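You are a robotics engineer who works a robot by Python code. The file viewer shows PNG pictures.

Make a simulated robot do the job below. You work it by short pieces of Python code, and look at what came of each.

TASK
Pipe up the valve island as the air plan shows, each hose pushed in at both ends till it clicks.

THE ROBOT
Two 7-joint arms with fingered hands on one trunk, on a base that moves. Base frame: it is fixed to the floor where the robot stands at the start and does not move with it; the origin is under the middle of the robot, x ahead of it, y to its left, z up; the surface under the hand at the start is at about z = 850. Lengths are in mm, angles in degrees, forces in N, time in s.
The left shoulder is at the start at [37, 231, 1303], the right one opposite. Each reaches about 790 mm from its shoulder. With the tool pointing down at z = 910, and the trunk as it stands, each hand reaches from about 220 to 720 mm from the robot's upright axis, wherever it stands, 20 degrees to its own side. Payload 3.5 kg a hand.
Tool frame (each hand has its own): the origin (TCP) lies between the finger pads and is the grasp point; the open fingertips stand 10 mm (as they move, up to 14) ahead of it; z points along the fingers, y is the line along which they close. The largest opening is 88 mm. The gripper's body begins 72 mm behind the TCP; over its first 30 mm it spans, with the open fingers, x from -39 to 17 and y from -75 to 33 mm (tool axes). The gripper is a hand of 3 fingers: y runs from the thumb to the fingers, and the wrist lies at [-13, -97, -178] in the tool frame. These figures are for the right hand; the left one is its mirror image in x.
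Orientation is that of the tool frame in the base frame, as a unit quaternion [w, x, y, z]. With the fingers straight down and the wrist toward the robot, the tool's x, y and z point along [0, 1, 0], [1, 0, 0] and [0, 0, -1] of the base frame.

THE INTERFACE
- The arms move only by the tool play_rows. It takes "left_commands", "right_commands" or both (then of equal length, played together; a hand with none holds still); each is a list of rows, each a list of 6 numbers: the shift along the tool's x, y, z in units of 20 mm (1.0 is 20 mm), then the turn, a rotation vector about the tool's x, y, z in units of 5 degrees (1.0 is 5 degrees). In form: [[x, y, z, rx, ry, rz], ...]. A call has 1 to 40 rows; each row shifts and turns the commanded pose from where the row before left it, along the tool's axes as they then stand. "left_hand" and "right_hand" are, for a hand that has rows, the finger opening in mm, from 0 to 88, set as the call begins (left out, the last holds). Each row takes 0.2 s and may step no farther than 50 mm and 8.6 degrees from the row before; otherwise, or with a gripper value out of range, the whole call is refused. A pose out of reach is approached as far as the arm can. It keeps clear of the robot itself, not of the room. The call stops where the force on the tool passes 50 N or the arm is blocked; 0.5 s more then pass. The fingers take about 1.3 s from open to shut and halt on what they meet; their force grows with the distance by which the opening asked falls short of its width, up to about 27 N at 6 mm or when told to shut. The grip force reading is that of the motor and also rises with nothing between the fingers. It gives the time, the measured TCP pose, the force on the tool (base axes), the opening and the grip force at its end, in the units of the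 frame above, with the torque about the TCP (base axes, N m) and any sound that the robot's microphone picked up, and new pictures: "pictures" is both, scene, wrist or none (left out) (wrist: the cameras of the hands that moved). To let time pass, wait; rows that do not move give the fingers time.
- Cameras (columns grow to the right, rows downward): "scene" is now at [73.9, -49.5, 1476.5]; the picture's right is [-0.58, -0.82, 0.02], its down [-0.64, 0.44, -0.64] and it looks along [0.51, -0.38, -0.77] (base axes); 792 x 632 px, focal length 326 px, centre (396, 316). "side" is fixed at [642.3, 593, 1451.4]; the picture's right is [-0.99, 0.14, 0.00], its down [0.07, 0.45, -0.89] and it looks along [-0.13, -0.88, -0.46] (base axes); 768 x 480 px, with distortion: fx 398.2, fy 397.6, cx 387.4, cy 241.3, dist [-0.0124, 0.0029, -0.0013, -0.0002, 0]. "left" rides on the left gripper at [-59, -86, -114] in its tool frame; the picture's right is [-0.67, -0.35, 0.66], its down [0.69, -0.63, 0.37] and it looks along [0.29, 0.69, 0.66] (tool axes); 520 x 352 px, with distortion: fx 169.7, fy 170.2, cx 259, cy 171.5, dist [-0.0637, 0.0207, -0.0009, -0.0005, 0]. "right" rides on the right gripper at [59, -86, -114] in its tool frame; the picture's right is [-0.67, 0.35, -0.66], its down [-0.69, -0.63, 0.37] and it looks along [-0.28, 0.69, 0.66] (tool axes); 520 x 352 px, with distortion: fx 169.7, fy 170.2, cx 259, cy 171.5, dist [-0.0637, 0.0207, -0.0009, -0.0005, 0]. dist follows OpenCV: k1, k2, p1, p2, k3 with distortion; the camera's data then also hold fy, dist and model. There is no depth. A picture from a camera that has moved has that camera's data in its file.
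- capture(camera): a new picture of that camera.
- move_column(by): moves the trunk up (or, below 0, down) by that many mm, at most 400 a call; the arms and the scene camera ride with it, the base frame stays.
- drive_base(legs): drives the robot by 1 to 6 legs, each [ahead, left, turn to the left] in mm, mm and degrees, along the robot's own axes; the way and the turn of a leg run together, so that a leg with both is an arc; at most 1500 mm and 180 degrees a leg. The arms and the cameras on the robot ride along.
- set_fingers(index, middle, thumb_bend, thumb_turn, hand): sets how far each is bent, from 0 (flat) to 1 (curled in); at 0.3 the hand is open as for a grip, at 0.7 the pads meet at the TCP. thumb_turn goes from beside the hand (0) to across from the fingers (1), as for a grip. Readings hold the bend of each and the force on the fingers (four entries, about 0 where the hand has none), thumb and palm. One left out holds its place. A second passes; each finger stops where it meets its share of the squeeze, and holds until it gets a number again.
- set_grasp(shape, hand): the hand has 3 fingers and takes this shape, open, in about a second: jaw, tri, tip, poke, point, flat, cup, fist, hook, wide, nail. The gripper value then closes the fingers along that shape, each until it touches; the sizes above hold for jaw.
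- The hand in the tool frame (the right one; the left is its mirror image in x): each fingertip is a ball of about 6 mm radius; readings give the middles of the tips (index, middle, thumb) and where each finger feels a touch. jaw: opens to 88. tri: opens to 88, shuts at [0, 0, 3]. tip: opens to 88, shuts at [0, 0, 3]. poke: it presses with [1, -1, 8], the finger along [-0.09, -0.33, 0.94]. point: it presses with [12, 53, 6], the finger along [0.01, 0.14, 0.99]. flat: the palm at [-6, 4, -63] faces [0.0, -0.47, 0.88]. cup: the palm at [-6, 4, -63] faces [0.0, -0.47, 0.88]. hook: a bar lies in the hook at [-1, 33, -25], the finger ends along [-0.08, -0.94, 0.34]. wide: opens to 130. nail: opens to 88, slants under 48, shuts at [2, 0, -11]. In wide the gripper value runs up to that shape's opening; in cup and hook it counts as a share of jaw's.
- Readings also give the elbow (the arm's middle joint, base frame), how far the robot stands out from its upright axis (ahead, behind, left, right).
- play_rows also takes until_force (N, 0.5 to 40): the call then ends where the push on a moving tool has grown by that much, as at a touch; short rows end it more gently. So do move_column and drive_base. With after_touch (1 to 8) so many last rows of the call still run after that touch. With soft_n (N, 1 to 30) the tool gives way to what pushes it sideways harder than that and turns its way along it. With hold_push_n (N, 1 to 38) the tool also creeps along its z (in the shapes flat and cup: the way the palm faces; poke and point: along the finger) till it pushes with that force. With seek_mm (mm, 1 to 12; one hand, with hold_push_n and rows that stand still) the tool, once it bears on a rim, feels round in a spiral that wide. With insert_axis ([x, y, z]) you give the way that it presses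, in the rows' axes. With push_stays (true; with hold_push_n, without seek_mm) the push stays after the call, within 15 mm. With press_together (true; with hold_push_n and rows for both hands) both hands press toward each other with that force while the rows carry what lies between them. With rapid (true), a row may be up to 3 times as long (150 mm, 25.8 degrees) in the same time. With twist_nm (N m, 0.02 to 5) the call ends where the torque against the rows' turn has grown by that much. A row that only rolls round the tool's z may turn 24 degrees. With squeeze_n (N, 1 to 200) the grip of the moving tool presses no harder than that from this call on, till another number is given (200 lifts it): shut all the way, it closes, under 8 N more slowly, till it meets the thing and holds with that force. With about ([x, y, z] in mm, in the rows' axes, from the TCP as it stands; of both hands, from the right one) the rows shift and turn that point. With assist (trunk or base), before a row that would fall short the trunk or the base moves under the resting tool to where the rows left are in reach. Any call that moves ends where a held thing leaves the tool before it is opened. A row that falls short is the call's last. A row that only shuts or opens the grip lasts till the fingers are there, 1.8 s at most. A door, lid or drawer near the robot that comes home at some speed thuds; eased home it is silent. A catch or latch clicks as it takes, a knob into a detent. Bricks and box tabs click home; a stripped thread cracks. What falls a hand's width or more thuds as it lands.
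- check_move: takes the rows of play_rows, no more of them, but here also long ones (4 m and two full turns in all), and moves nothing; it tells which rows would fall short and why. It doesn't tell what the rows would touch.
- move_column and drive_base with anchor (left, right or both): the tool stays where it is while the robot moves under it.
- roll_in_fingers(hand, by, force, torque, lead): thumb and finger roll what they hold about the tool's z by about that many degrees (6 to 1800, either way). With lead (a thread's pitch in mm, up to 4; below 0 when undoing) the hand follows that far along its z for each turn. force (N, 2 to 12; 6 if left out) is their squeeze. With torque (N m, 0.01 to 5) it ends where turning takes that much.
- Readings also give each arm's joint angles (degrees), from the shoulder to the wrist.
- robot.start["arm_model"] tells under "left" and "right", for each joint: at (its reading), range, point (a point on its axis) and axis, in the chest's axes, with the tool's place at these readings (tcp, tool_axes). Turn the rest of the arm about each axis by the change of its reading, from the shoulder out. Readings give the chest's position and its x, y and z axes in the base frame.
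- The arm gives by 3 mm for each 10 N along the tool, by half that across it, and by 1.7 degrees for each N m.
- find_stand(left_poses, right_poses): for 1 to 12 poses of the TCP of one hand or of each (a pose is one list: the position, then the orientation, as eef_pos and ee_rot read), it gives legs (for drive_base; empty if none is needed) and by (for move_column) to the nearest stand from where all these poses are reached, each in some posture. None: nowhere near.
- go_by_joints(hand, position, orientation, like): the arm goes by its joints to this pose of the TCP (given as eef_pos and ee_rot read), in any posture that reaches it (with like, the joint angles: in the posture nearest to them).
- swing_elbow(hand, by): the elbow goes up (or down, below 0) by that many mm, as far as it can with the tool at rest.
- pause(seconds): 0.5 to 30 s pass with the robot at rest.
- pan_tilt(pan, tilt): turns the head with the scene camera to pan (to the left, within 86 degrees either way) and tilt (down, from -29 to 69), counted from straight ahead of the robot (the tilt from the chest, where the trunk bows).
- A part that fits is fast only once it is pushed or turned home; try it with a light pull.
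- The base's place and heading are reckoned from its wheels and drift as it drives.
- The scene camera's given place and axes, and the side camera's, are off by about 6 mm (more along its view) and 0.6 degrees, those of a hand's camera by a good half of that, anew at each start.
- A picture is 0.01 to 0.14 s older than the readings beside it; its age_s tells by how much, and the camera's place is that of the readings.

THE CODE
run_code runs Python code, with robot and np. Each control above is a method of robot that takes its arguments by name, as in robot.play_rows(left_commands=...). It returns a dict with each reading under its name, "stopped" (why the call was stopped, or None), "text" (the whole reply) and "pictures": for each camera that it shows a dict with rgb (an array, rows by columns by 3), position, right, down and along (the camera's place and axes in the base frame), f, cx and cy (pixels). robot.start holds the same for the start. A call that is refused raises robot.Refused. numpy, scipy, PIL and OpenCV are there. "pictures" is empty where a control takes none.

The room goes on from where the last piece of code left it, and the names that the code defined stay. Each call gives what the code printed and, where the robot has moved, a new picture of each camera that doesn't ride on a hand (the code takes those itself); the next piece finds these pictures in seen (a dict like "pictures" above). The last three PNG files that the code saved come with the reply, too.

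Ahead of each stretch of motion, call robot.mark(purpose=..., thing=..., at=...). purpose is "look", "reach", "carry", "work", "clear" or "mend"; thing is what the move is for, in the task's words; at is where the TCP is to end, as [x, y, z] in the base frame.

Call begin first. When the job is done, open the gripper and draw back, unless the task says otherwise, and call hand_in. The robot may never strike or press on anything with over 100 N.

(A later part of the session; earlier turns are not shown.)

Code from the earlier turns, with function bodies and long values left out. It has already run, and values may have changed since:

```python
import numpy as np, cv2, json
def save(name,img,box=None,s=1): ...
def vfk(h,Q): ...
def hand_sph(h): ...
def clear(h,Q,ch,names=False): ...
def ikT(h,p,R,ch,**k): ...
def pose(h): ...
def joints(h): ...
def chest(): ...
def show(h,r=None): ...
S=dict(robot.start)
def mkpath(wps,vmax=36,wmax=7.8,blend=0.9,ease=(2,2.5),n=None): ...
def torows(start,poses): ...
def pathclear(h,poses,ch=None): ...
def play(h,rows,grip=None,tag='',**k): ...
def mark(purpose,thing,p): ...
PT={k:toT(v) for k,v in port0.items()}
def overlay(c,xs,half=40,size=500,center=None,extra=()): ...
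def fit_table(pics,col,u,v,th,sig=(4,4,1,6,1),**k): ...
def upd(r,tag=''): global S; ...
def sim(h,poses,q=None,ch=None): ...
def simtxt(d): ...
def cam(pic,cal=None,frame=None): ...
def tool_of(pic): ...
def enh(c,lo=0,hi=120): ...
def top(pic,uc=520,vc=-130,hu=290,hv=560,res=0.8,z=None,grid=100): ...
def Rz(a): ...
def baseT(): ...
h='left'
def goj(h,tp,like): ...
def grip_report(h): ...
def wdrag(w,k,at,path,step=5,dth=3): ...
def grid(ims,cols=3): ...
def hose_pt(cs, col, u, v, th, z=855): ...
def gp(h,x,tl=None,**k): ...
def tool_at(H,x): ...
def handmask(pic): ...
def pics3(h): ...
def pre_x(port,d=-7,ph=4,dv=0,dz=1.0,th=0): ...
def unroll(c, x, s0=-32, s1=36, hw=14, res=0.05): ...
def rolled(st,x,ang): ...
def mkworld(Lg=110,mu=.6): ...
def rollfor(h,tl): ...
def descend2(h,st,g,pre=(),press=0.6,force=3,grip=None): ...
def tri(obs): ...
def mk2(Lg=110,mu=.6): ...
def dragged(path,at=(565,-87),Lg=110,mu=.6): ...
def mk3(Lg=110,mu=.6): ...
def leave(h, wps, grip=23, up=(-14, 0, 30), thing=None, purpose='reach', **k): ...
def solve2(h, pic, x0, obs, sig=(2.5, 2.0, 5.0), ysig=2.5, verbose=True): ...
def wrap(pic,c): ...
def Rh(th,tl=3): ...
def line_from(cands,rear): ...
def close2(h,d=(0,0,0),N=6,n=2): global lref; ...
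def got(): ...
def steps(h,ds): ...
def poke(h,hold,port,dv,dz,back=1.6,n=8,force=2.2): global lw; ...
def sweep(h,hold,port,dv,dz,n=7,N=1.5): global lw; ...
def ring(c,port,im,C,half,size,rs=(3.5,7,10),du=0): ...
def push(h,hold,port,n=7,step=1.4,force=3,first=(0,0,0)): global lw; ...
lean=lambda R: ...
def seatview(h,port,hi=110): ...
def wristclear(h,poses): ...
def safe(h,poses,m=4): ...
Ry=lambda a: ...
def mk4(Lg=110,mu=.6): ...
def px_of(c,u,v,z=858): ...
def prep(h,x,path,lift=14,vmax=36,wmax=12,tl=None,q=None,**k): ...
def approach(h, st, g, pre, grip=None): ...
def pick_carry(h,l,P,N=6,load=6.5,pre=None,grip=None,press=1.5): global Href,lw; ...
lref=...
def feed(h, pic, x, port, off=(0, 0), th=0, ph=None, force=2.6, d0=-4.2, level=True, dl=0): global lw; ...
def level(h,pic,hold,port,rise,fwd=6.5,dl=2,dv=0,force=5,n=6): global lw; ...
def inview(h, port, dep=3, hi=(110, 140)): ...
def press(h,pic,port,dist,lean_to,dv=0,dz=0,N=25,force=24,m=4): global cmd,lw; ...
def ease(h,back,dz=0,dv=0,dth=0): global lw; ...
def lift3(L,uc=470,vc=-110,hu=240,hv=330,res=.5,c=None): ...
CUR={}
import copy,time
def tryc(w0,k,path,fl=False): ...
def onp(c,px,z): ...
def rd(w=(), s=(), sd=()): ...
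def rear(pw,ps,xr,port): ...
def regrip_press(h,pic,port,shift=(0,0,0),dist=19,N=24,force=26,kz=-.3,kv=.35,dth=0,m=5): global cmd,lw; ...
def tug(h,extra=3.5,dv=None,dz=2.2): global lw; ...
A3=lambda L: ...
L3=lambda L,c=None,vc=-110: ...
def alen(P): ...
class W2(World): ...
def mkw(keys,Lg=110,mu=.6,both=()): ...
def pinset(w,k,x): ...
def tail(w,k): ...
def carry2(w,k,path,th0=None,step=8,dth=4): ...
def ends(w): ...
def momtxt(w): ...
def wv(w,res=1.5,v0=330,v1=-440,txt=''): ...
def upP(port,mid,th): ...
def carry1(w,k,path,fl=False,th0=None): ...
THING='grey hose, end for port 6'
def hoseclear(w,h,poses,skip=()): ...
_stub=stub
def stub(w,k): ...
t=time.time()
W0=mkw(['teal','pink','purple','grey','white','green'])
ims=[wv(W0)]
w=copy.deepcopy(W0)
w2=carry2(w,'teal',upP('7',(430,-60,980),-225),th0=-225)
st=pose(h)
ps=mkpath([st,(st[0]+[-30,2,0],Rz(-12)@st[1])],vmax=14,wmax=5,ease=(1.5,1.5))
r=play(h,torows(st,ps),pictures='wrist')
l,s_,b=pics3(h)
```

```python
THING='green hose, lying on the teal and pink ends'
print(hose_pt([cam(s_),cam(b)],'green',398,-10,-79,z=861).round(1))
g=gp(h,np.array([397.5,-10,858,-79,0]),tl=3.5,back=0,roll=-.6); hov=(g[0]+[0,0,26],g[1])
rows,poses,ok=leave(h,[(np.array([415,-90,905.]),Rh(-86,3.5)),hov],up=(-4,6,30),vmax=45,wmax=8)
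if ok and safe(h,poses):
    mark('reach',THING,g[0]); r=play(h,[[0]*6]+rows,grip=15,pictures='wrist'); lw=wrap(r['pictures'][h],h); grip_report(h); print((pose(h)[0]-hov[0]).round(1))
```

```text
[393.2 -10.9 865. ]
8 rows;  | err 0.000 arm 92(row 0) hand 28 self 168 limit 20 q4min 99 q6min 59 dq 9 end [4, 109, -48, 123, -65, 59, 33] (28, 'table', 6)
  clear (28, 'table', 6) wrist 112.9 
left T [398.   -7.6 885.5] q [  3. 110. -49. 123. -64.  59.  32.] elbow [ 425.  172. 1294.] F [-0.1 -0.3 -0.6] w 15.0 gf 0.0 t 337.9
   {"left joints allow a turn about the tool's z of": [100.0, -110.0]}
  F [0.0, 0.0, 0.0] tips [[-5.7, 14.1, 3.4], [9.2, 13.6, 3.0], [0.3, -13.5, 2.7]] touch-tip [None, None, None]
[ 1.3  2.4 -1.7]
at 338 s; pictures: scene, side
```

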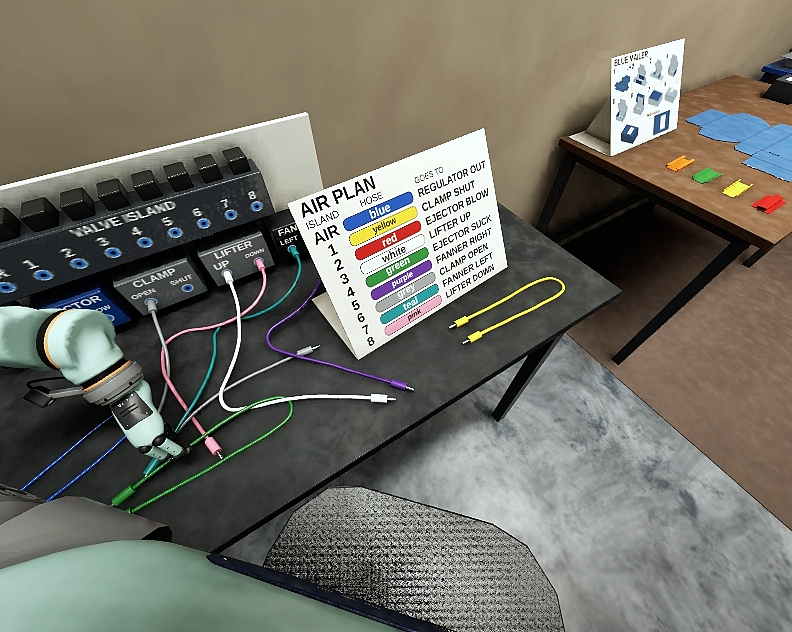

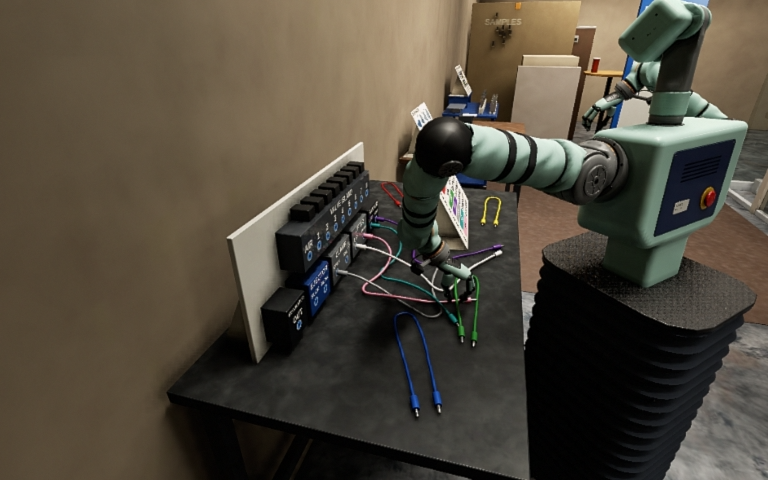

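```python
l,s_,b=got()
for v in (-15,0,15): print(hose_pt([cam(l),cam(b)],'green',395-(v+10)*.2,v,-79,z=863).round(1),hose_pt([cam(l),cam(s_),cam(b)],'green',395-(v+10)*.2,v,-79,z=863).round(1))
g=gp(h,np.array([393.5,-8,858,-79,0]),tl=3.5,back=0,roll=-.6,dz=5); tp=np.array(S[h+'_fingertips']); land=[(g[0]+g[1]@t,6) for t in tp]; Cg=np.array([395,-8,863.])
save('a.png',np.hstack([overlay(enh(cam(l),0,170),[],60,700,center=Cg,extra=land),overlay(enh(cam(s_),0,220),[],60,700,center=Cg,extra=land)]))
```

```text
[393.3 -15.5 862.5] [394.3 -15.3 864.5]
[390.3  -0.5 861.9] [394.9   0.4 871.3]
[386.8  14.4 860.7] [387.9  14.6 863.1]
at 338 s; pictures: a.png
```

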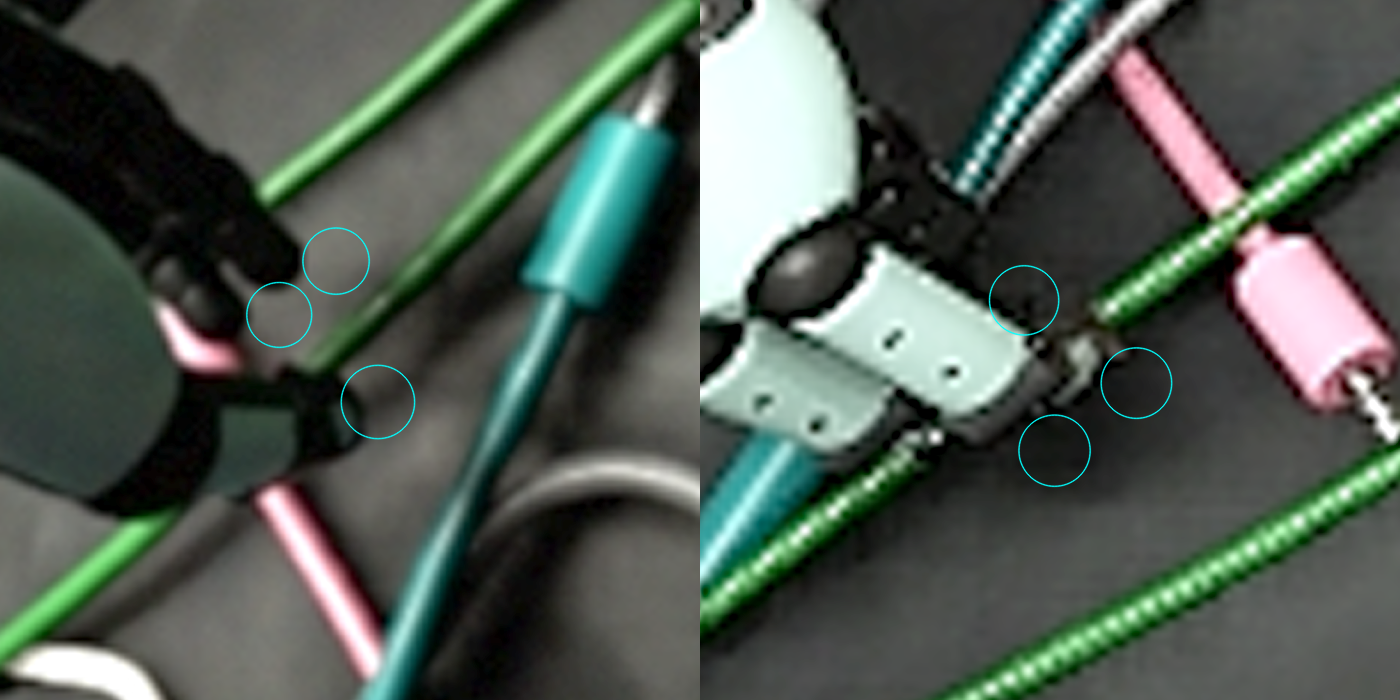

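```python
g=gp(h,np.array([392.2,-8,858,-78,0]),tl=3.5,back=0,roll=-.6,dz=3.3); st=tool_of(l)
ps=mkpath([st,(g[0]+[0,0,9],g[1]),g],vmax=10,wmax=4,ease=(1.2,1.5)); mark('reach',THING,g[0]); r=play(h,torows(st,ps)); print((pose(h)[0]-g[0]).round(1))
close2(h,(0,0,0),4)
st=pose(h); wps=[st,(st[0]+[-3,0,30],st[1]),(st[0]+[-45,-6,38],Rz(4)@st[1]),(st[0]+[-76,-13,30],Rz(8)@st[1]),(np.r_[st[0][:2]+[-78,-14],868],Rz(8)@st[1])]
ps=mkpath(wps,vmax=22,wmax=5,ease=(2,2),blend=.6); print(len(ps),simtxt(sim(h,ps)),pathclear(h,ps))
save('a.png',overlay(enh(cam(lref),0,150),[],40,600,center=Cg))
```

```text
left T [389.6  -7.4 865.4] q [  3. 106. -50. 122. -68.  57.  35.] elbow [ 432.  177. 1274.] F [ 0.1 -0.1  0.7] w 15.0 gf 0.0 t 339.1
   {"left joints allow a turn about the tool's z of": [110.0, -120.0]}
[-1.8  0.5  0.9]
left T [389.6  -7.7 865. ] q [  3. 106. -50. 122. -68.  57.  35.] elbow [ 432.  177. 1274.] F [ 0.5  0.  -0.2] w 0.0 gf 3.7 t 340.4
   {'left_mean force': [-0.19, -0.01, -0.12], 'right_mean force': [0.11, 0.06, -0.03], "left joints allow a turn about the tool's z of": [110.0, -120.0]}
  F [0.0, 0.0, 0.0] tips [[-5.2, 3.8, 4.1], [9.8, 4.0, 3.5], [-0.4, -10.9, 5.8]] touch-tip [None, None, None]
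8 err 0.000 arm 177(row 7) hand 29 self 117 limit 4 q4min 123 q6min 36 dq 7 end [-2, 107, -52, 138, -74, 37, 59] ((29, 'table', 6), (29, 'table', 6))
at 341 s; pictures: scene, side, a.png
```

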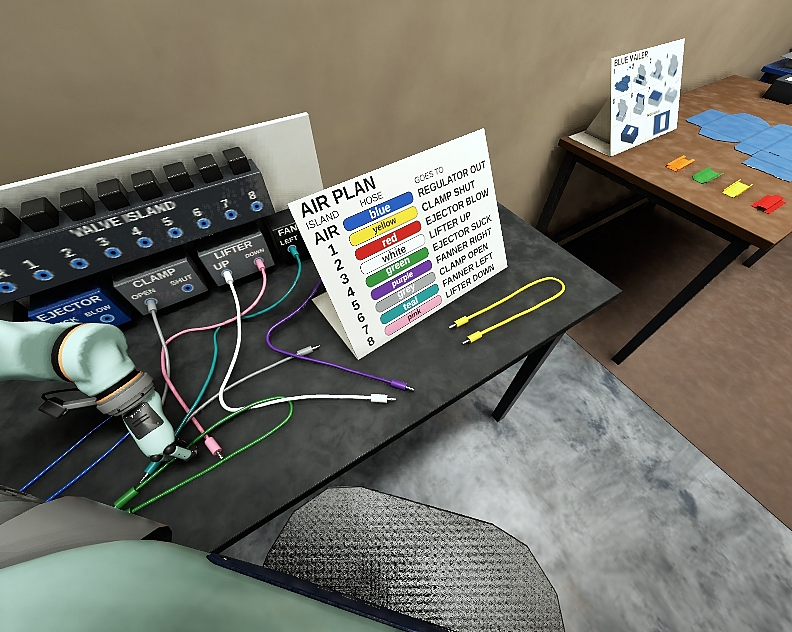

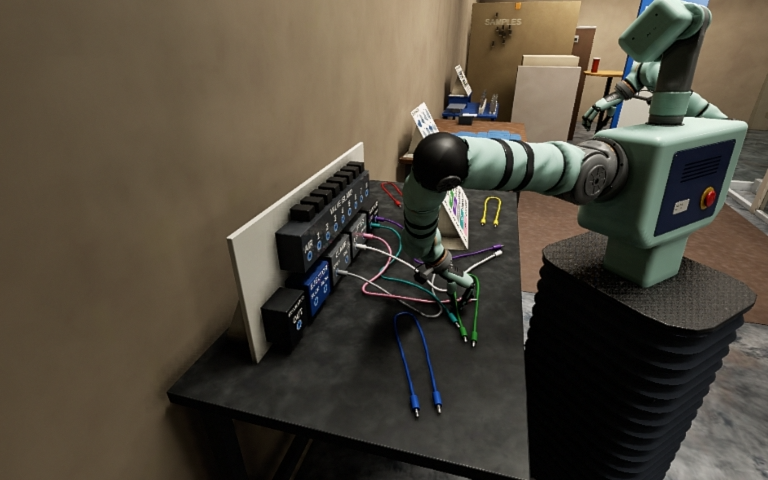

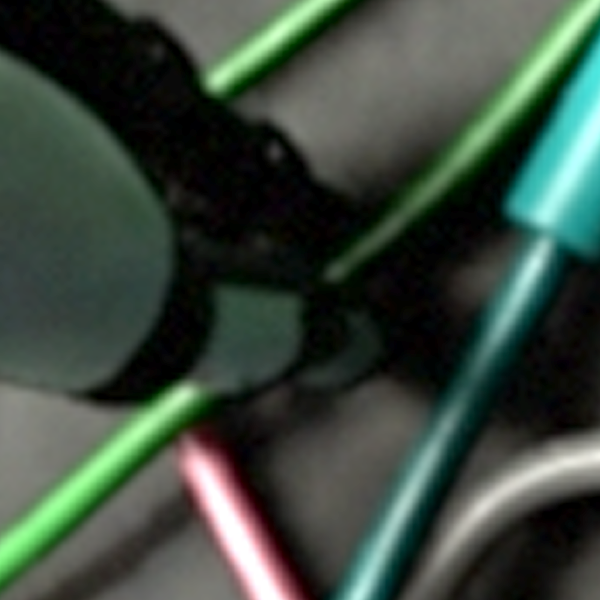

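```python
mark('carry',THING,ps[-1][0]); r=play(h,torows(st,ps),pictures='wrist'); lw=wrap(r['pictures'][h],h); grip_report(h)
l,s_,b=pics3(h); save('a.png',top(b,uc=400,vc=0,hu=170,hv=260,res=0.5))
```

```text
left T [310.3 -22.6 868.6] q [ -3. 107. -51. 138. -73.  37.  58.] elbow [ 422.  182. 1277.] F [ 0.7  1.  -0.2] w 0.0 gf 4.5 t 342.5
   {"left joints allow a turn about the tool's z of": [70.0, -20.0]}
  F [0.0, 0.0, 0.0] tips [[-5.8, 2.8, 4.1], [9.9, 2.8, 4.5], [-0.4, -10.9, 5.8]] touch-tip [None, None, None]
at 343 s; pictures: scene, side, a.png
```

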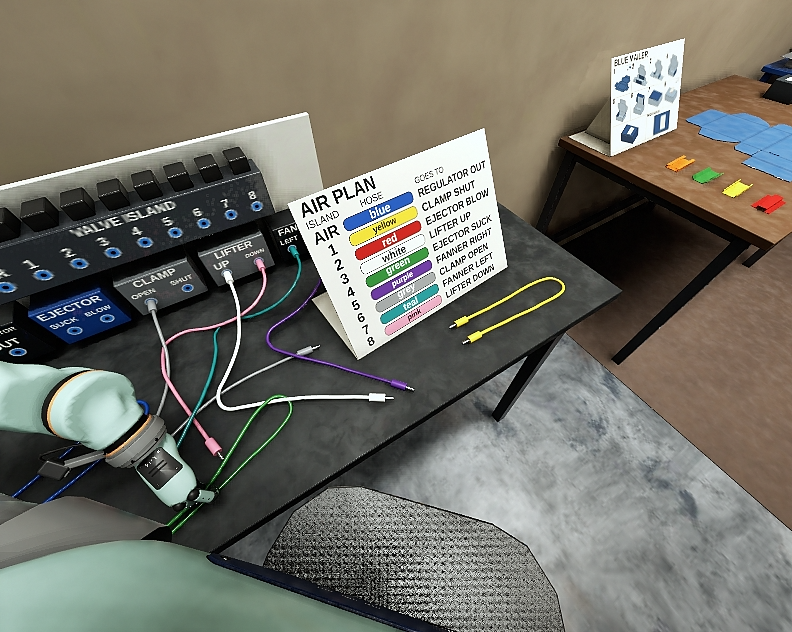

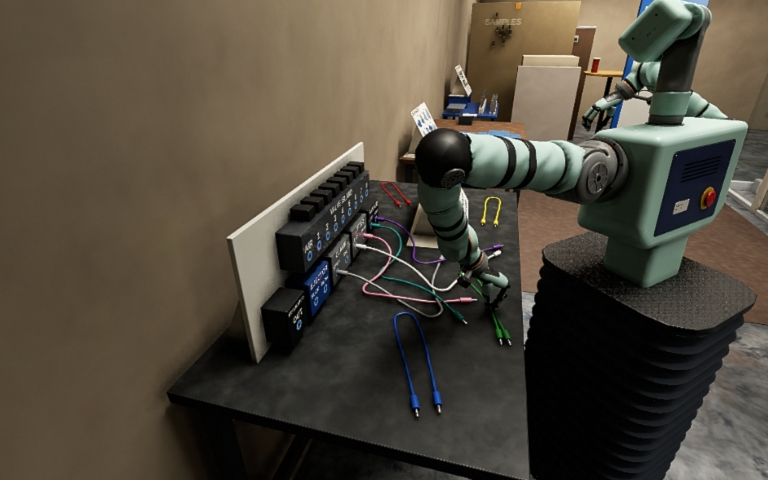

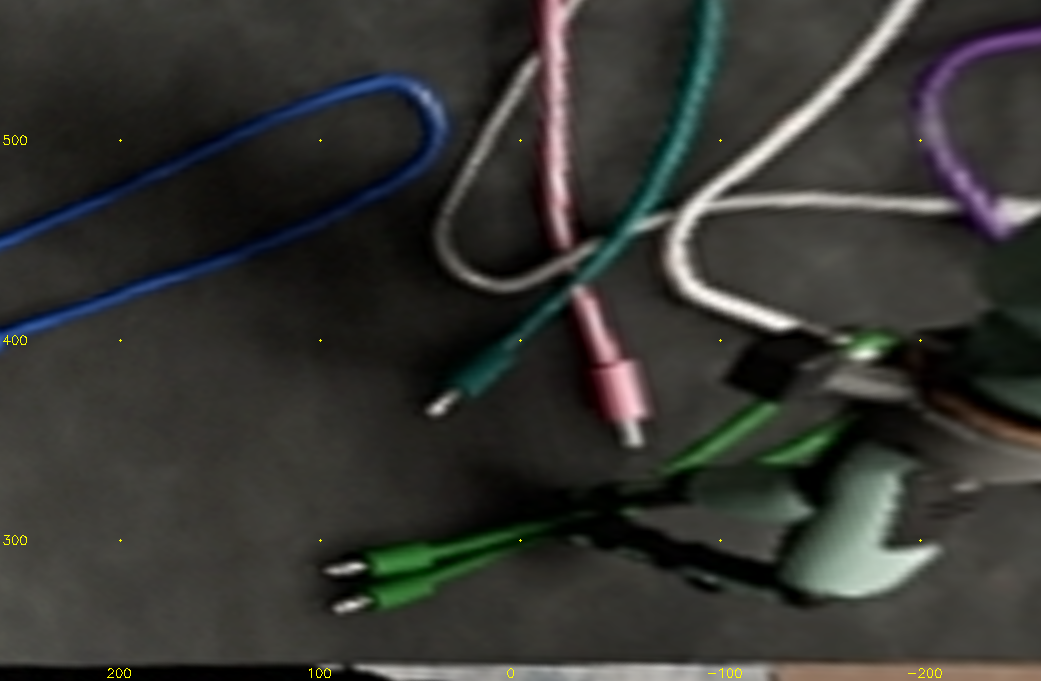

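```python
save('a.png',np.hstack([top(l,uc=320,vc=0,hu=90,hv=130,res=0.3,z=858,grid=50),top(s_,uc=340,vc=-70,hu=90,hv=130,res=0.3,z=858,grid=50)]))
save('b.png',cv2.resize(enh(cam(l),0,170)['rgb'].astype(np.uint8),None,fx=2.4,fy=2.4,interpolation=cv2.INTER_CUBIC))
```

```text
at 343 s; pictures: a.png, b.png
```

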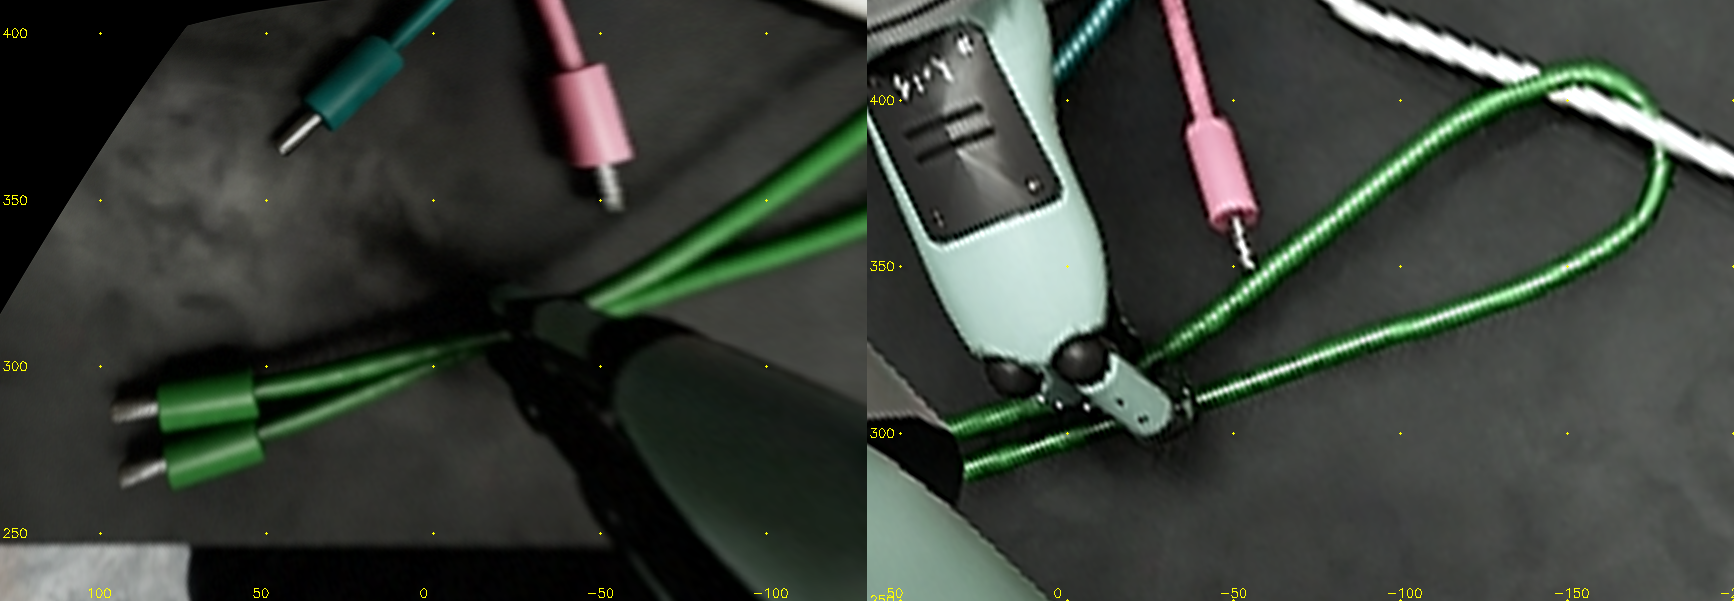

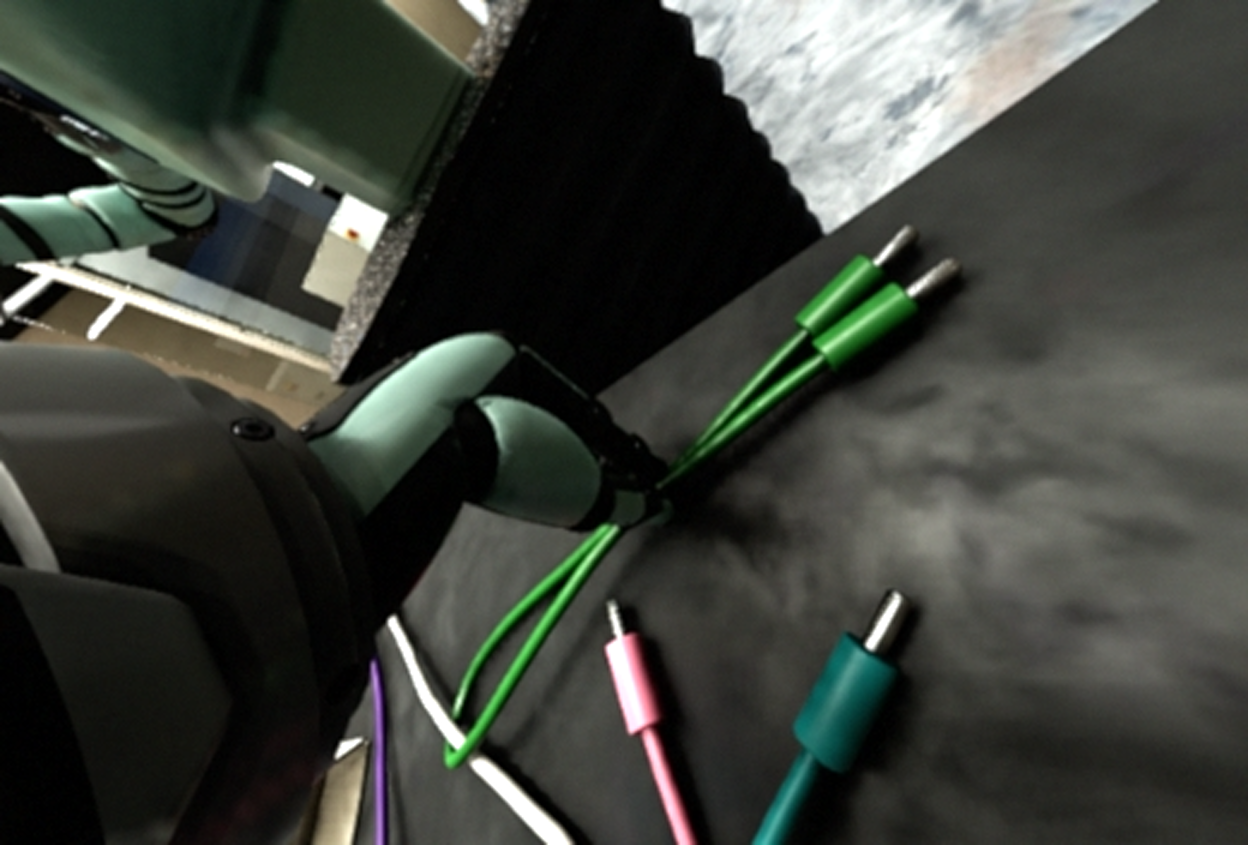

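```python
st=pose(h); ps=mkpath([st,(st[0]+[14,0,0],Rz(-12)@st[1]),(np.r_[st[0][:2]+[24,0],864.5],Rz(-22)@st[1])],vmax=12,wmax=6,ease=(1.5,1.5)); print(len(ps),simtxt(sim(h,ps)))
mark('carry',THING,ps[-1][0]); r=play(h,torows(st,ps),pictures='wrist'); lw=wrap(r['pictures'][h],h); grip_report(h)
l,s_,b=pics3(h); save('a.png',top(l,uc=330,vc=0,hu=90,hv=130,res=0.3,z=858,grid=50))
xt=fit_table([l,b],'teal',385,22,132); print(xt)
```

```text
6 err 0.000 arm 169(row 5) hand 25 self 117 limit 6 q4min 132 q6min 39 dq 5 end [6, 99, -50, 133, -89, 63, 46]
left T [333.5 -21.9 863.7] q [  5. 100. -50. 132. -88.  62.  44.] elbow [ 432.  175. 1242.] F [ 0.2  0.5 -0.3] w 0.0 gf 3.9 t 344.3
   {"left joints allow a turn about the tool's z of": [70.0, -50.0]}
  F [0.0, 0.0, 0.1] tips [[-5.8, 2.8, 4.1], [9.9, 2.8, 4.5], [-0.4, -10.9, 5.8]] touch-tip [None, None, None]
[385.6  24.8 861.6 134.3  -0.3   7.   26. ]
at 344 s; pictures: scene, side, a.png
```

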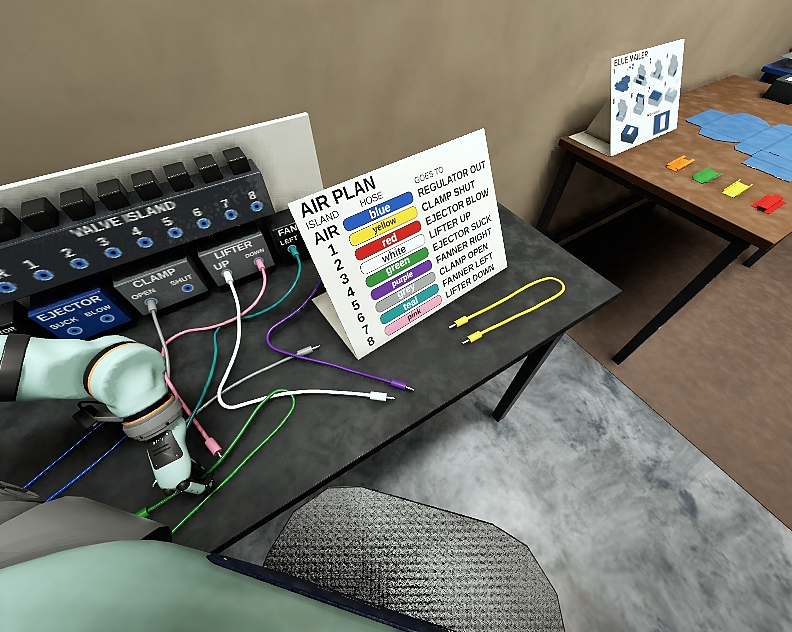

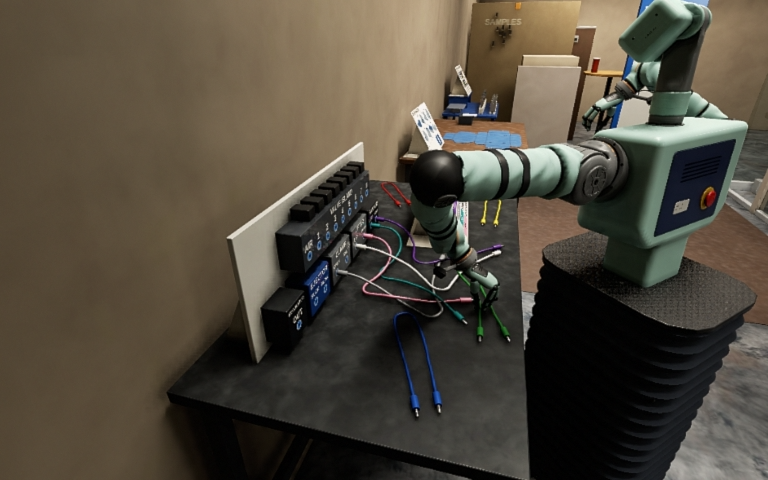

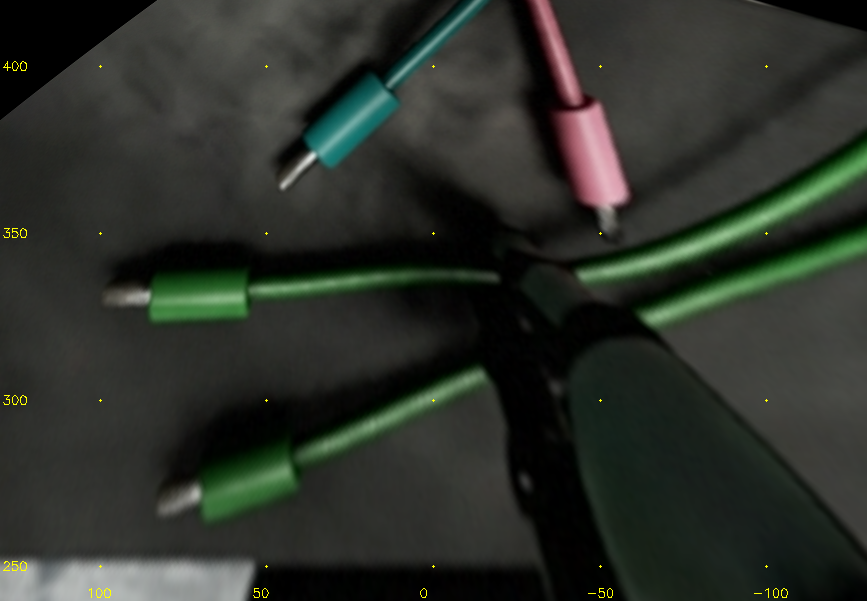

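```python
print(S['trunk travel left (down, up)'],chest()[0].round(),baseT())
xt=np.array([385.6,24.5,858,-226,0]); port='7'
def tpath(port,via,d=-8,ph=4): v=PT[port][1]; return via+[(630,v,1034,-3,ph),pre_x(port,d=d,th=0,ph=ph)]
def testjob(x,path,dz,tl=3.5,lift=14,q=None,stand=None):
    c0=chest(); ch=(c0[0]+[0,0,dz],c0[1]) if stand is None else stand; g=gp(h,x,tl,roll=-.6); C=g[1].T@(x[:3]-g[0]); H=dict(C=C,R=Ry(-x[4])@Rz(-x[3])@g[1])
    ps=mkpath([(g[0]+[0,0,26],g[1]),g],vmax=20)+mkpath([g,(g[0]+[0,0,lift],g[1])]+[tool_at(H,w) for w in path],vmax=45,wmax=12,blend=.8)
    return ch,ps
via=[(415,-30,900,-195,0),(450,-120,970,-130,0),(520,-200,1030,-60,2),(580,-228,1042,-20,4)]
for dz in (60,80,100):
    ch,ps=testjob(xt,tpath(port,via),dz); st=pose(h); fl=mkpath([(st[0]+[0,0,dz],st[1]),(np.array([365,0,905.]),Rh(-165,3.5)),ps[0]],vmax=40,wmax=12)
    print(dz,len(ps),simtxt(sim(h,fl+ps,ch=ch)),pathclear(h,fl+ps,ch),round(wristclear(h,ps)))
```

```text
[-290.0, 164.0] [  -1. -149. 1214.] (np.float64(-0.6777374936883049), np.float64(-151.29001466418796), np.float64(-46.301236821599005))
60 26 err 0.407 arm 82(row 39) hand 22 self 80 limit 0 q4min 87 q6min 31 dq 15 end [86, 87, -108, 87, -49, 32, 111] ((23, 'island', 4), (23, 'island', 4)) 77
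80 26 err 0.377 arm 82(row 39) hand 22 self 77 limit 0 q4min 86 q6min 29 dq 15 end [83, 86, -107, 86, -47, 30, 109] ((23, 'island', 4), (23, 'island', 4)) 77
100 26 err 0.348 arm 83(row 39) hand 22 self 78 limit 0 q4min 84 q6min 27 dq 15 end [79, 84, -106, 85, -44, 28, 107] ((23, 'island', 4), (23, 'island', 4)) 77
at 344 s; pictures: none, as the robot has not moved
```

```python
def opts(p,R,ch,step=12):
    Q=ikT(h,p,R,ch,q1s=np.arange(-63,168,step*1.))
    if not len(Q): print('none'); return Q
    a,b_,s=clear(h,Q,ch); E=vfk(h,Q)[2][:,3]@ch[1].T+ch[0]
    for q,a_,s_2,e in zip(Q,a,s,E): print(q.round().astype(int).tolist(),'clear',round(a_),'self',round(s_2),'elbow',e.round().astype(int).tolist())
    return Q
c0=chest(); ch=(c0[0]+[0,0,90],c0[1]); g=gp(h,xt,3.5,roll=-.6); Q=opts(g[0]+[0,0,20],g[1],ch)
print(); ch,ps=testjob(xt,tpath(port,via),90); Q=opts(*ps[-1],ch)
d=sim(h,fl+ps,ch=ch); print(d.keys())
```

```text
[-15, 68, -41, 135, 60, -132, -165] clear 174 self 96 elbow [363, 212, 1176]
[-3, 75, -56, 136, 63, -128, -157] clear 177 self 96 elbow [404, 189, 1199]
[9, 78, -70, 136, 63, -123, -152] clear 180 self 96 elbow [431, 167, 1215]
[21, 80, -85, 137, 63, -120, -148] clear 181 self 96 elbow [451, 144, 1227]
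[33, 79, -99, 137, 63, -116, -144] clear 183 self 96 elbow [468, 120, 1238]
[45, 78, -113, 136, 63, -111, -140] clear 184 self 96 elbow [484, 92, 1248]
[57, 73, -128, 136, 62, -106, -136] clear 186 self 96 elbow [498, 55, 1258]
[69, 65, -143, 135, 61, -98, -129] clear 187 self 96 elbow [509, -1, 1268]
[-27, 53, -24, 135, 130, 135, -103] clear 168 self 96 elbow [286, 229, 1135]
[-15, 68, -41, 135, 143, 132, -82] clear 174 self 96 elbow [363, 212, 1176]
[-3, 75, -56, 136, 152, 128, -68] clear 177 self 96 elbow [404, 189, 1199]
[9, 78, -70, 136, 158, 123, -58] clear 179 self 96 elbow [431, 167, 1215]

[33, 75, -33, 84, 112, -58, -27] clear 72 self 302 elbow [482, 93, 1242]
[45, 82, -54, 85, 121, -46, -33] clear 76 self 306 elbow [490, 88, 1286]
[57, 85, -72, 85, 129, -39, -40] clear 79 self 304 elbow [495, 80, 1314]
[69, 86, -89, 86, 138, -34, -47] clear 81 self 299 elbow [498, 69, 1336]
[81, 85, -106, 85, 149, -29, -57] clear 83 self 293 elbow [499, 55, 1357]
[33, 75, -33, 84, -98, 58, 123] clear 72 self 302 elbow [482, 93, 1242]
[45, 82, -54, 85, -83, 46, 123] clear 76 self 306 elbow [490, 88, 1286]
[57, 85, -72, 85, -71, 39, 120] clear 79 self 304 elbow [495, 80, 1314]
[69, 86, -89, 86, -60, 34, 116] clear 81 self 299 elbow [498, 69, 1336]
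[81, 85, -106, 85, -46, 29, 108] clear 83 self 293 elbow [499, 55, 1357]
[93, 82, -124, 85, -26, 26, 95] clear 85 self 284 elbow [500, 36, 1379]
[33, 24, 33, 84, 82, -123, -19] clear 67 self 162 elbow [409, -54, 1083]
[45, 11, 54, 85, 68, -139, -27] clear 70 self 125 elbow [391, -138, 1096]
[57, 5, 72, 85, 50, -141, -41] clear 74 self 136 elbow [385, -193, 1131]
[69, 3, 89, 86, 28, -135, -58] clear 77 self 156 elbow [387, -230, 1177]
[81, 4, 106, 85, 5, -124, -77] clear 81 self 170 elbow [395, -251, 1231]
[93, 10, 124, 85, -18, -109, -96] clear 86 self 180 elbow [411, -254, 1295]
[45, 11, 54, 85, 142, 139, 47] clear 70 self 125 elbow [391, -138, 1096]
[57, 5, 72, 85, 120, 141, 30] clear 73 self 136 elbow [385, -193, 1131]
[69, 3, 89, 86, 107, 135, 21] clear 77 self 156 elbow [387, -230, 1177]
[81, 4, 106, 85, 99, 124, 16] clear 81 self 170 elbow [395, -251, 1231]
[93, 10, 124, 85, 92, 109, 15] clear 86 self 180 elbow [411, -254, 1295]
dict_keys(['Q', 'err', 'arm', 'hand', 'slf', 'marg', 'q4', 'q6', 'dq', 'iarm'])
at 344 s; pictures: none, as the robot has not moved
```

```python
def flipcheck(qa,qb,ch,n=30):
    Q=np.array([qa+(qb-qa)*t for t in np.linspace(0,1,n)]); a,b_,s=clear(h,Q,ch); F=vfk(h,Q); P_=F[0]@ch[1].T+ch[0] if F[0].ndim==2 and F[0].shape[1]==3 else F[1]@ch[1].T+ch[0]
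    return Q,a,b_,s,P_
F=vfk(h,np.array([joints(h)])); print([f.shape for f in F])
for dz in (90,):
    ch=(c0[0]+[0,0,dz],c0[1]); Q=ikT(h,g[0]+[0,0,26],g[1],ch,q1s=np.array([-3.,9,21,33])); Q=Q[Q[:,5]<0]
    for qb in Q:
        _,a_,b_,s2,P_=flipcheck(joints(h),qb,ch); print(qb.round(),'arm',a_.min().round(),'hand',b_.min().round(),'self',s2.min().round(),'z',P_[:,2].min().round(),P_[::5].round().astype(int).tolist())
        ch,ps=testjob(xt,tpath('7',via),dz); print('   ',simtxt(sim(h,ps,q=qb,ch=ch)))
```

```text
[(1, 3), (1, 3, 3), (1, 7, 3)]
[  -3.   76.  -56.  137.   64. -128. -157.] arm 183.0 hand 40.0 self 84.0 z 886.0 [[335, -21, 955], [339, -139, 963], [398, -195, 979], [456, -177, 966], [469, -116, 928], [435, -39, 893]]
    err 0.000 arm 73(row 25) hand 22 self 93 limit 7 q4min 84 q6min 51 dq 17 end [38, 78, -42, 85, 116, -52, -29]
[   9.   79.  -70.  138.   64. -124. -152.] arm 185.0 hand 36.0 self 84.0 z 885.0 [[335, -21, 955], [337, -134, 962], [391, -190, 974], [446, -175, 959], [460, -116, 922], [430, -41, 890]]
    err 0.000 arm 76(row 25) hand 22 self 93 limit 7 q4min 85 q6min 44 dq 15 end [46, 82, -56, 85, 122, -45, -34]
[  21.   80.  -84.  138.   64. -120. -148.] arm 187.0 hand 32.0 self 82.0 z 884.0 [[335, -21, 955], [334, -131, 961], [384, -187, 970], [436, -175, 952], [450, -119, 916], [424, -43, 887]]
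    err 0.000 arm 78(row 25) hand 22 self 93 limit 6 q4min 85 q6min 38 dq 13 end [55, 85, -70, 85, 128, -40, -39]
[  33.   80.  -98.  138.   64. -116. -144.] arm 189.0 hand 27.0 self 80.0 z 881.0 [[335, -21, 955], [330, -129, 959], [375, -185, 965], [423, -177, 945], [437, -123, 909], [416, -46, 883]]
    err 0.000 arm 80(row 25) hand 22 self 93 limit 6 q4min 85 q6min 34 dq 13 end [65, 86, -84, 86, 135, -35, -44]
at 344 s; pictures: none, as the robot has not moved
```

```python
def bopts(p,R,ch,sgn=-1):
    Q=ikT(h,p,R,ch,q1s=np.arange(-15,100,15.))
    if not len(Q): return 'none'
    Q=Q[(np.sign(Q[:,5])==sgn)&(Q[:,2]<0)]
    if not len(Q): return 'none on branch'
    a,b_,s=clear(h,Q,ch); return [(q.round().astype(int).tolist(),int(x)) for q,x in zip(Q,a)][::2]
for dz in (90,0):
  ch=(c0[0]+[0,0,dz],c0[1]); print('dz',dz)
  for nm,x in dict(purple=(302,-369,-135),grey=(459,-240,-90),yellow=(360,-545,90),pink=(380,-47,-165),white=(307,-316,-125)).items():
    g_=gp(h,np.array([x[0],x[1],858,x[2],0]),3.5,roll=-.6); print(' ',nm,bopts(*g_,ch),pathclear(h,[g_],ch)[0])
  Hn=dict(C=np.array([5,-1,2.]),R=Rh(0,3.5))
  for pt in ('SHUT','5','8','3'): print(' ',pt,bopts(*tool_at(Hn,pre_x(pt,d=5,ph=12)),ch))
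```

```text
dz 90
  purple [([45, 15, -50, 67, 122, -135, -79], 66), ([75, 23, -104, 68, 147, -85, -109], 74)] (19, 'plan', 9)
  grey [([30, 47, -39, 78, 125, -107, -81], 62), ([60, 59, -94, 79, 148, -71, -106], 55)] (23, 'table', 6)
  yellow none (23, 'table', 6)
  pink [([15, 64, -53, 117, 111, -129, -111], 155), ([45, 71, -92, 117, 105, -98, -120], 164), ([75, 62, -131, 116, 105, -68, -127], 152)] (23, 'table', 6)
  white [([30, 18, -36, 83, 122, -147, -63], 53), ([60, 36, -86, 84, 130, -89, -92], 48)] (9, 'plan', 9)
  SHUT [([15, 79, -42, 76, 135, -31, -77], 41), ([75, 79, -138, 76, -117, -32, -153], 34)]
  5 [([15, 90, -29, 91, 122, -40, -47], 82), ([45, 98, -70, 92, 139, -28, -63], 86), ([75, 98, -107, 92, 156, -23, -79], 88)]
  8 [([45, 72, -48, 83, 100, -48, -22], 74), ([75, 78, -95, 84, 118, -26, -34], 81)]
  3 [([-15, 97, -10, 87, 150, -39, -77], 90)]
dz 0
  purple [([60, 28, -65, 83, 140, -123, -74], 35), ([90, 30, -110, 83, 158, -82, -107], 64)] (19, 'plan', 9)
  grey [([30, 52, -30, 92, 135, -120, -63], 66), ([60, 69, -81, 93, 146, -81, -91], 61)] (23, 'table', 6)
  yellow [([60, -9, -41, 49, 39, -124, 137], 122), ([90, 1, -105, 50, 99, -98, 151], 152)] (23, 'table', 6)
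  pink [([15, 72, -43, 131, 133, -144, -95], 148), ([45, 82, -80, 132, 119, -112, -112], 159), ([75, 80, -116, 131, 114, -91, -120], 161)] (23, 'table', 6)
  white [([45, 34, -52, 97, 137, -129, -59], 36), ([75, 44, -93, 98, 141, -84, -88], 40)] (9, 'plan', 9)
  SHUT [([0, 80, -10, 87, 117, -48, -52], 44), ([30, 97, -61, 89, 151, -27, -79], 39)]
  5 [([15, 100, -23, 94, 131, -47, -43], 81), ([45, 105, -59, 96, 139, -40, -51], 83), ([75, 106, -92, 96, 141, -38, -55], 84)]
  8 [([45, 73, -32, 87, 103, -67, -13], 67), ([75, 85, -80, 88, 116, -43, -23], 75)]
  3 [([-15, 126, -28, 91, -157, -41, -106], 94)]
at 344 s; pictures: none, as the robot has not moved
```

```python
mark('clear',THING,pose(h)[0]+[0,0,100]); r=play(h,steps(h,[(0,0,0),(0,0,1),(0,0,5),(0,0,7)]),grip=22); grip_report(h)
r=upd(robot.move_column(by=90)); show(h,r); print(chest()[0].round(1),S['trunk travel left (down, up)'])
THING='teal hose, end for port 7'; g=gp(h,xt,3.5,roll=-.6); hov=(g[0]+[0,0,34],g[1]); ch=chest()
Q=ikT(h,*hov,ch,q1s=np.array([-3.])); qb=Q[Q[:,5]<0][0]; _,a_,b_,s2,P_=flipcheck(joints(h),qb,ch); print(qb.round(),a_.min().round(),b_.min().round(),s2.min().round(),P_[:,2].min().round())
```

```text
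left T [335.7 -22.3 877.9] q [  5. 103. -49. 134. -85.  62.  44.] elbow [ 434.  175. 1259.] F [ 0.6 -0.5  0.3] w 22.1 gf 0.1 t 346.2
   {"left joints allow a turn about the tool's z of": [60.0, -50.0]}
  F [0.1, 0.0, 0.0] tips [[-4.9, 17.8, 3.6], [8.7, 16.1, 3.8], [-0.3, -17.8, 3.5]] touch-tip [None, None, None]
left T [335.4 -23.5 967.3] q [  2.  98. -45. 131. -88.  68.  44.] elbow [ 420.  194. 1333.] F [ 0.3 -0.1  0.2] w 22.1 gf 0.0 t 347.9
[ -13.7 -135.7 1304.8] [-380.0, 74.0]
[  -3.   75.  -54.  136.   68. -131. -158.] 190.0 49.0 82.0 894.0
at 348 s; pictures: scene, side
```

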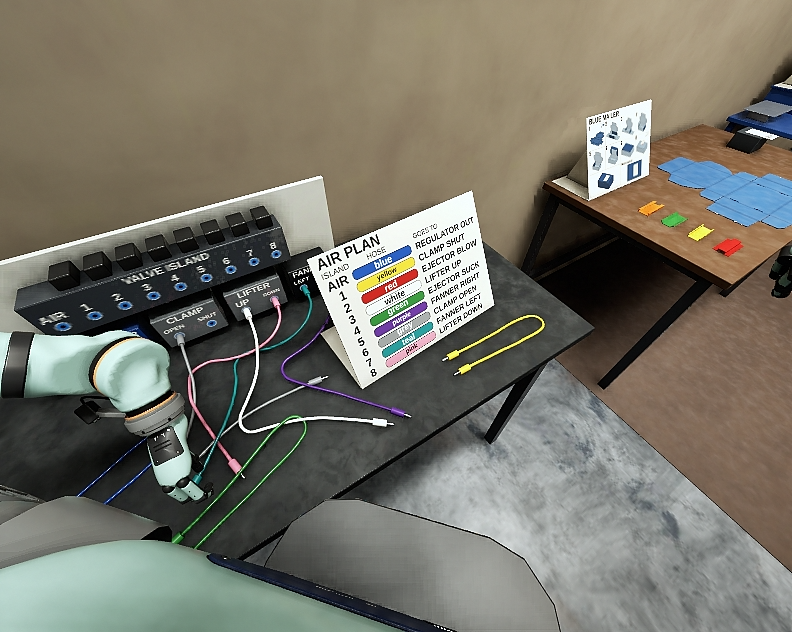

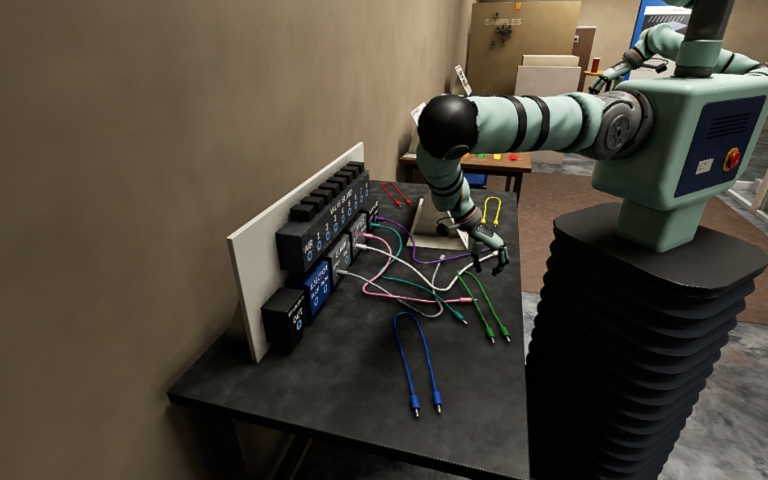

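```python
mark('reach',THING,g[0]); r=goj(h,hov,qb); print((pose(h)[0]-hov[0]).round(1))
l,s_,b=pics3(h)
xt2=fit_table([l,b],'teal',385.6,24.5,134,skip=handmask(l)); print(xt2)
save('a.png',np.hstack([overlay(enh(cam(l),0,170),[xt2[:5]],45,700,center=xt2[:3]),overlay(enh(cam(b),0,170),[xt2[:5]],45,700,center=xt2[:3])]))
```

```text
left T [390.1  21.  894.6] q [  -1.   76.  -57.  136.   68. -129. -157.] elbow [ 397.  195. 1205.] F [ 0.4 -0.4  0.2] w 22.1 gf 0.1 t 351.5
[ 0.4 -0.3 -0.6]
[385.9  22.1 860.6 133.3  -0.3   7.   26. ]
at 351 s; pictures: scene, side, a.png
```

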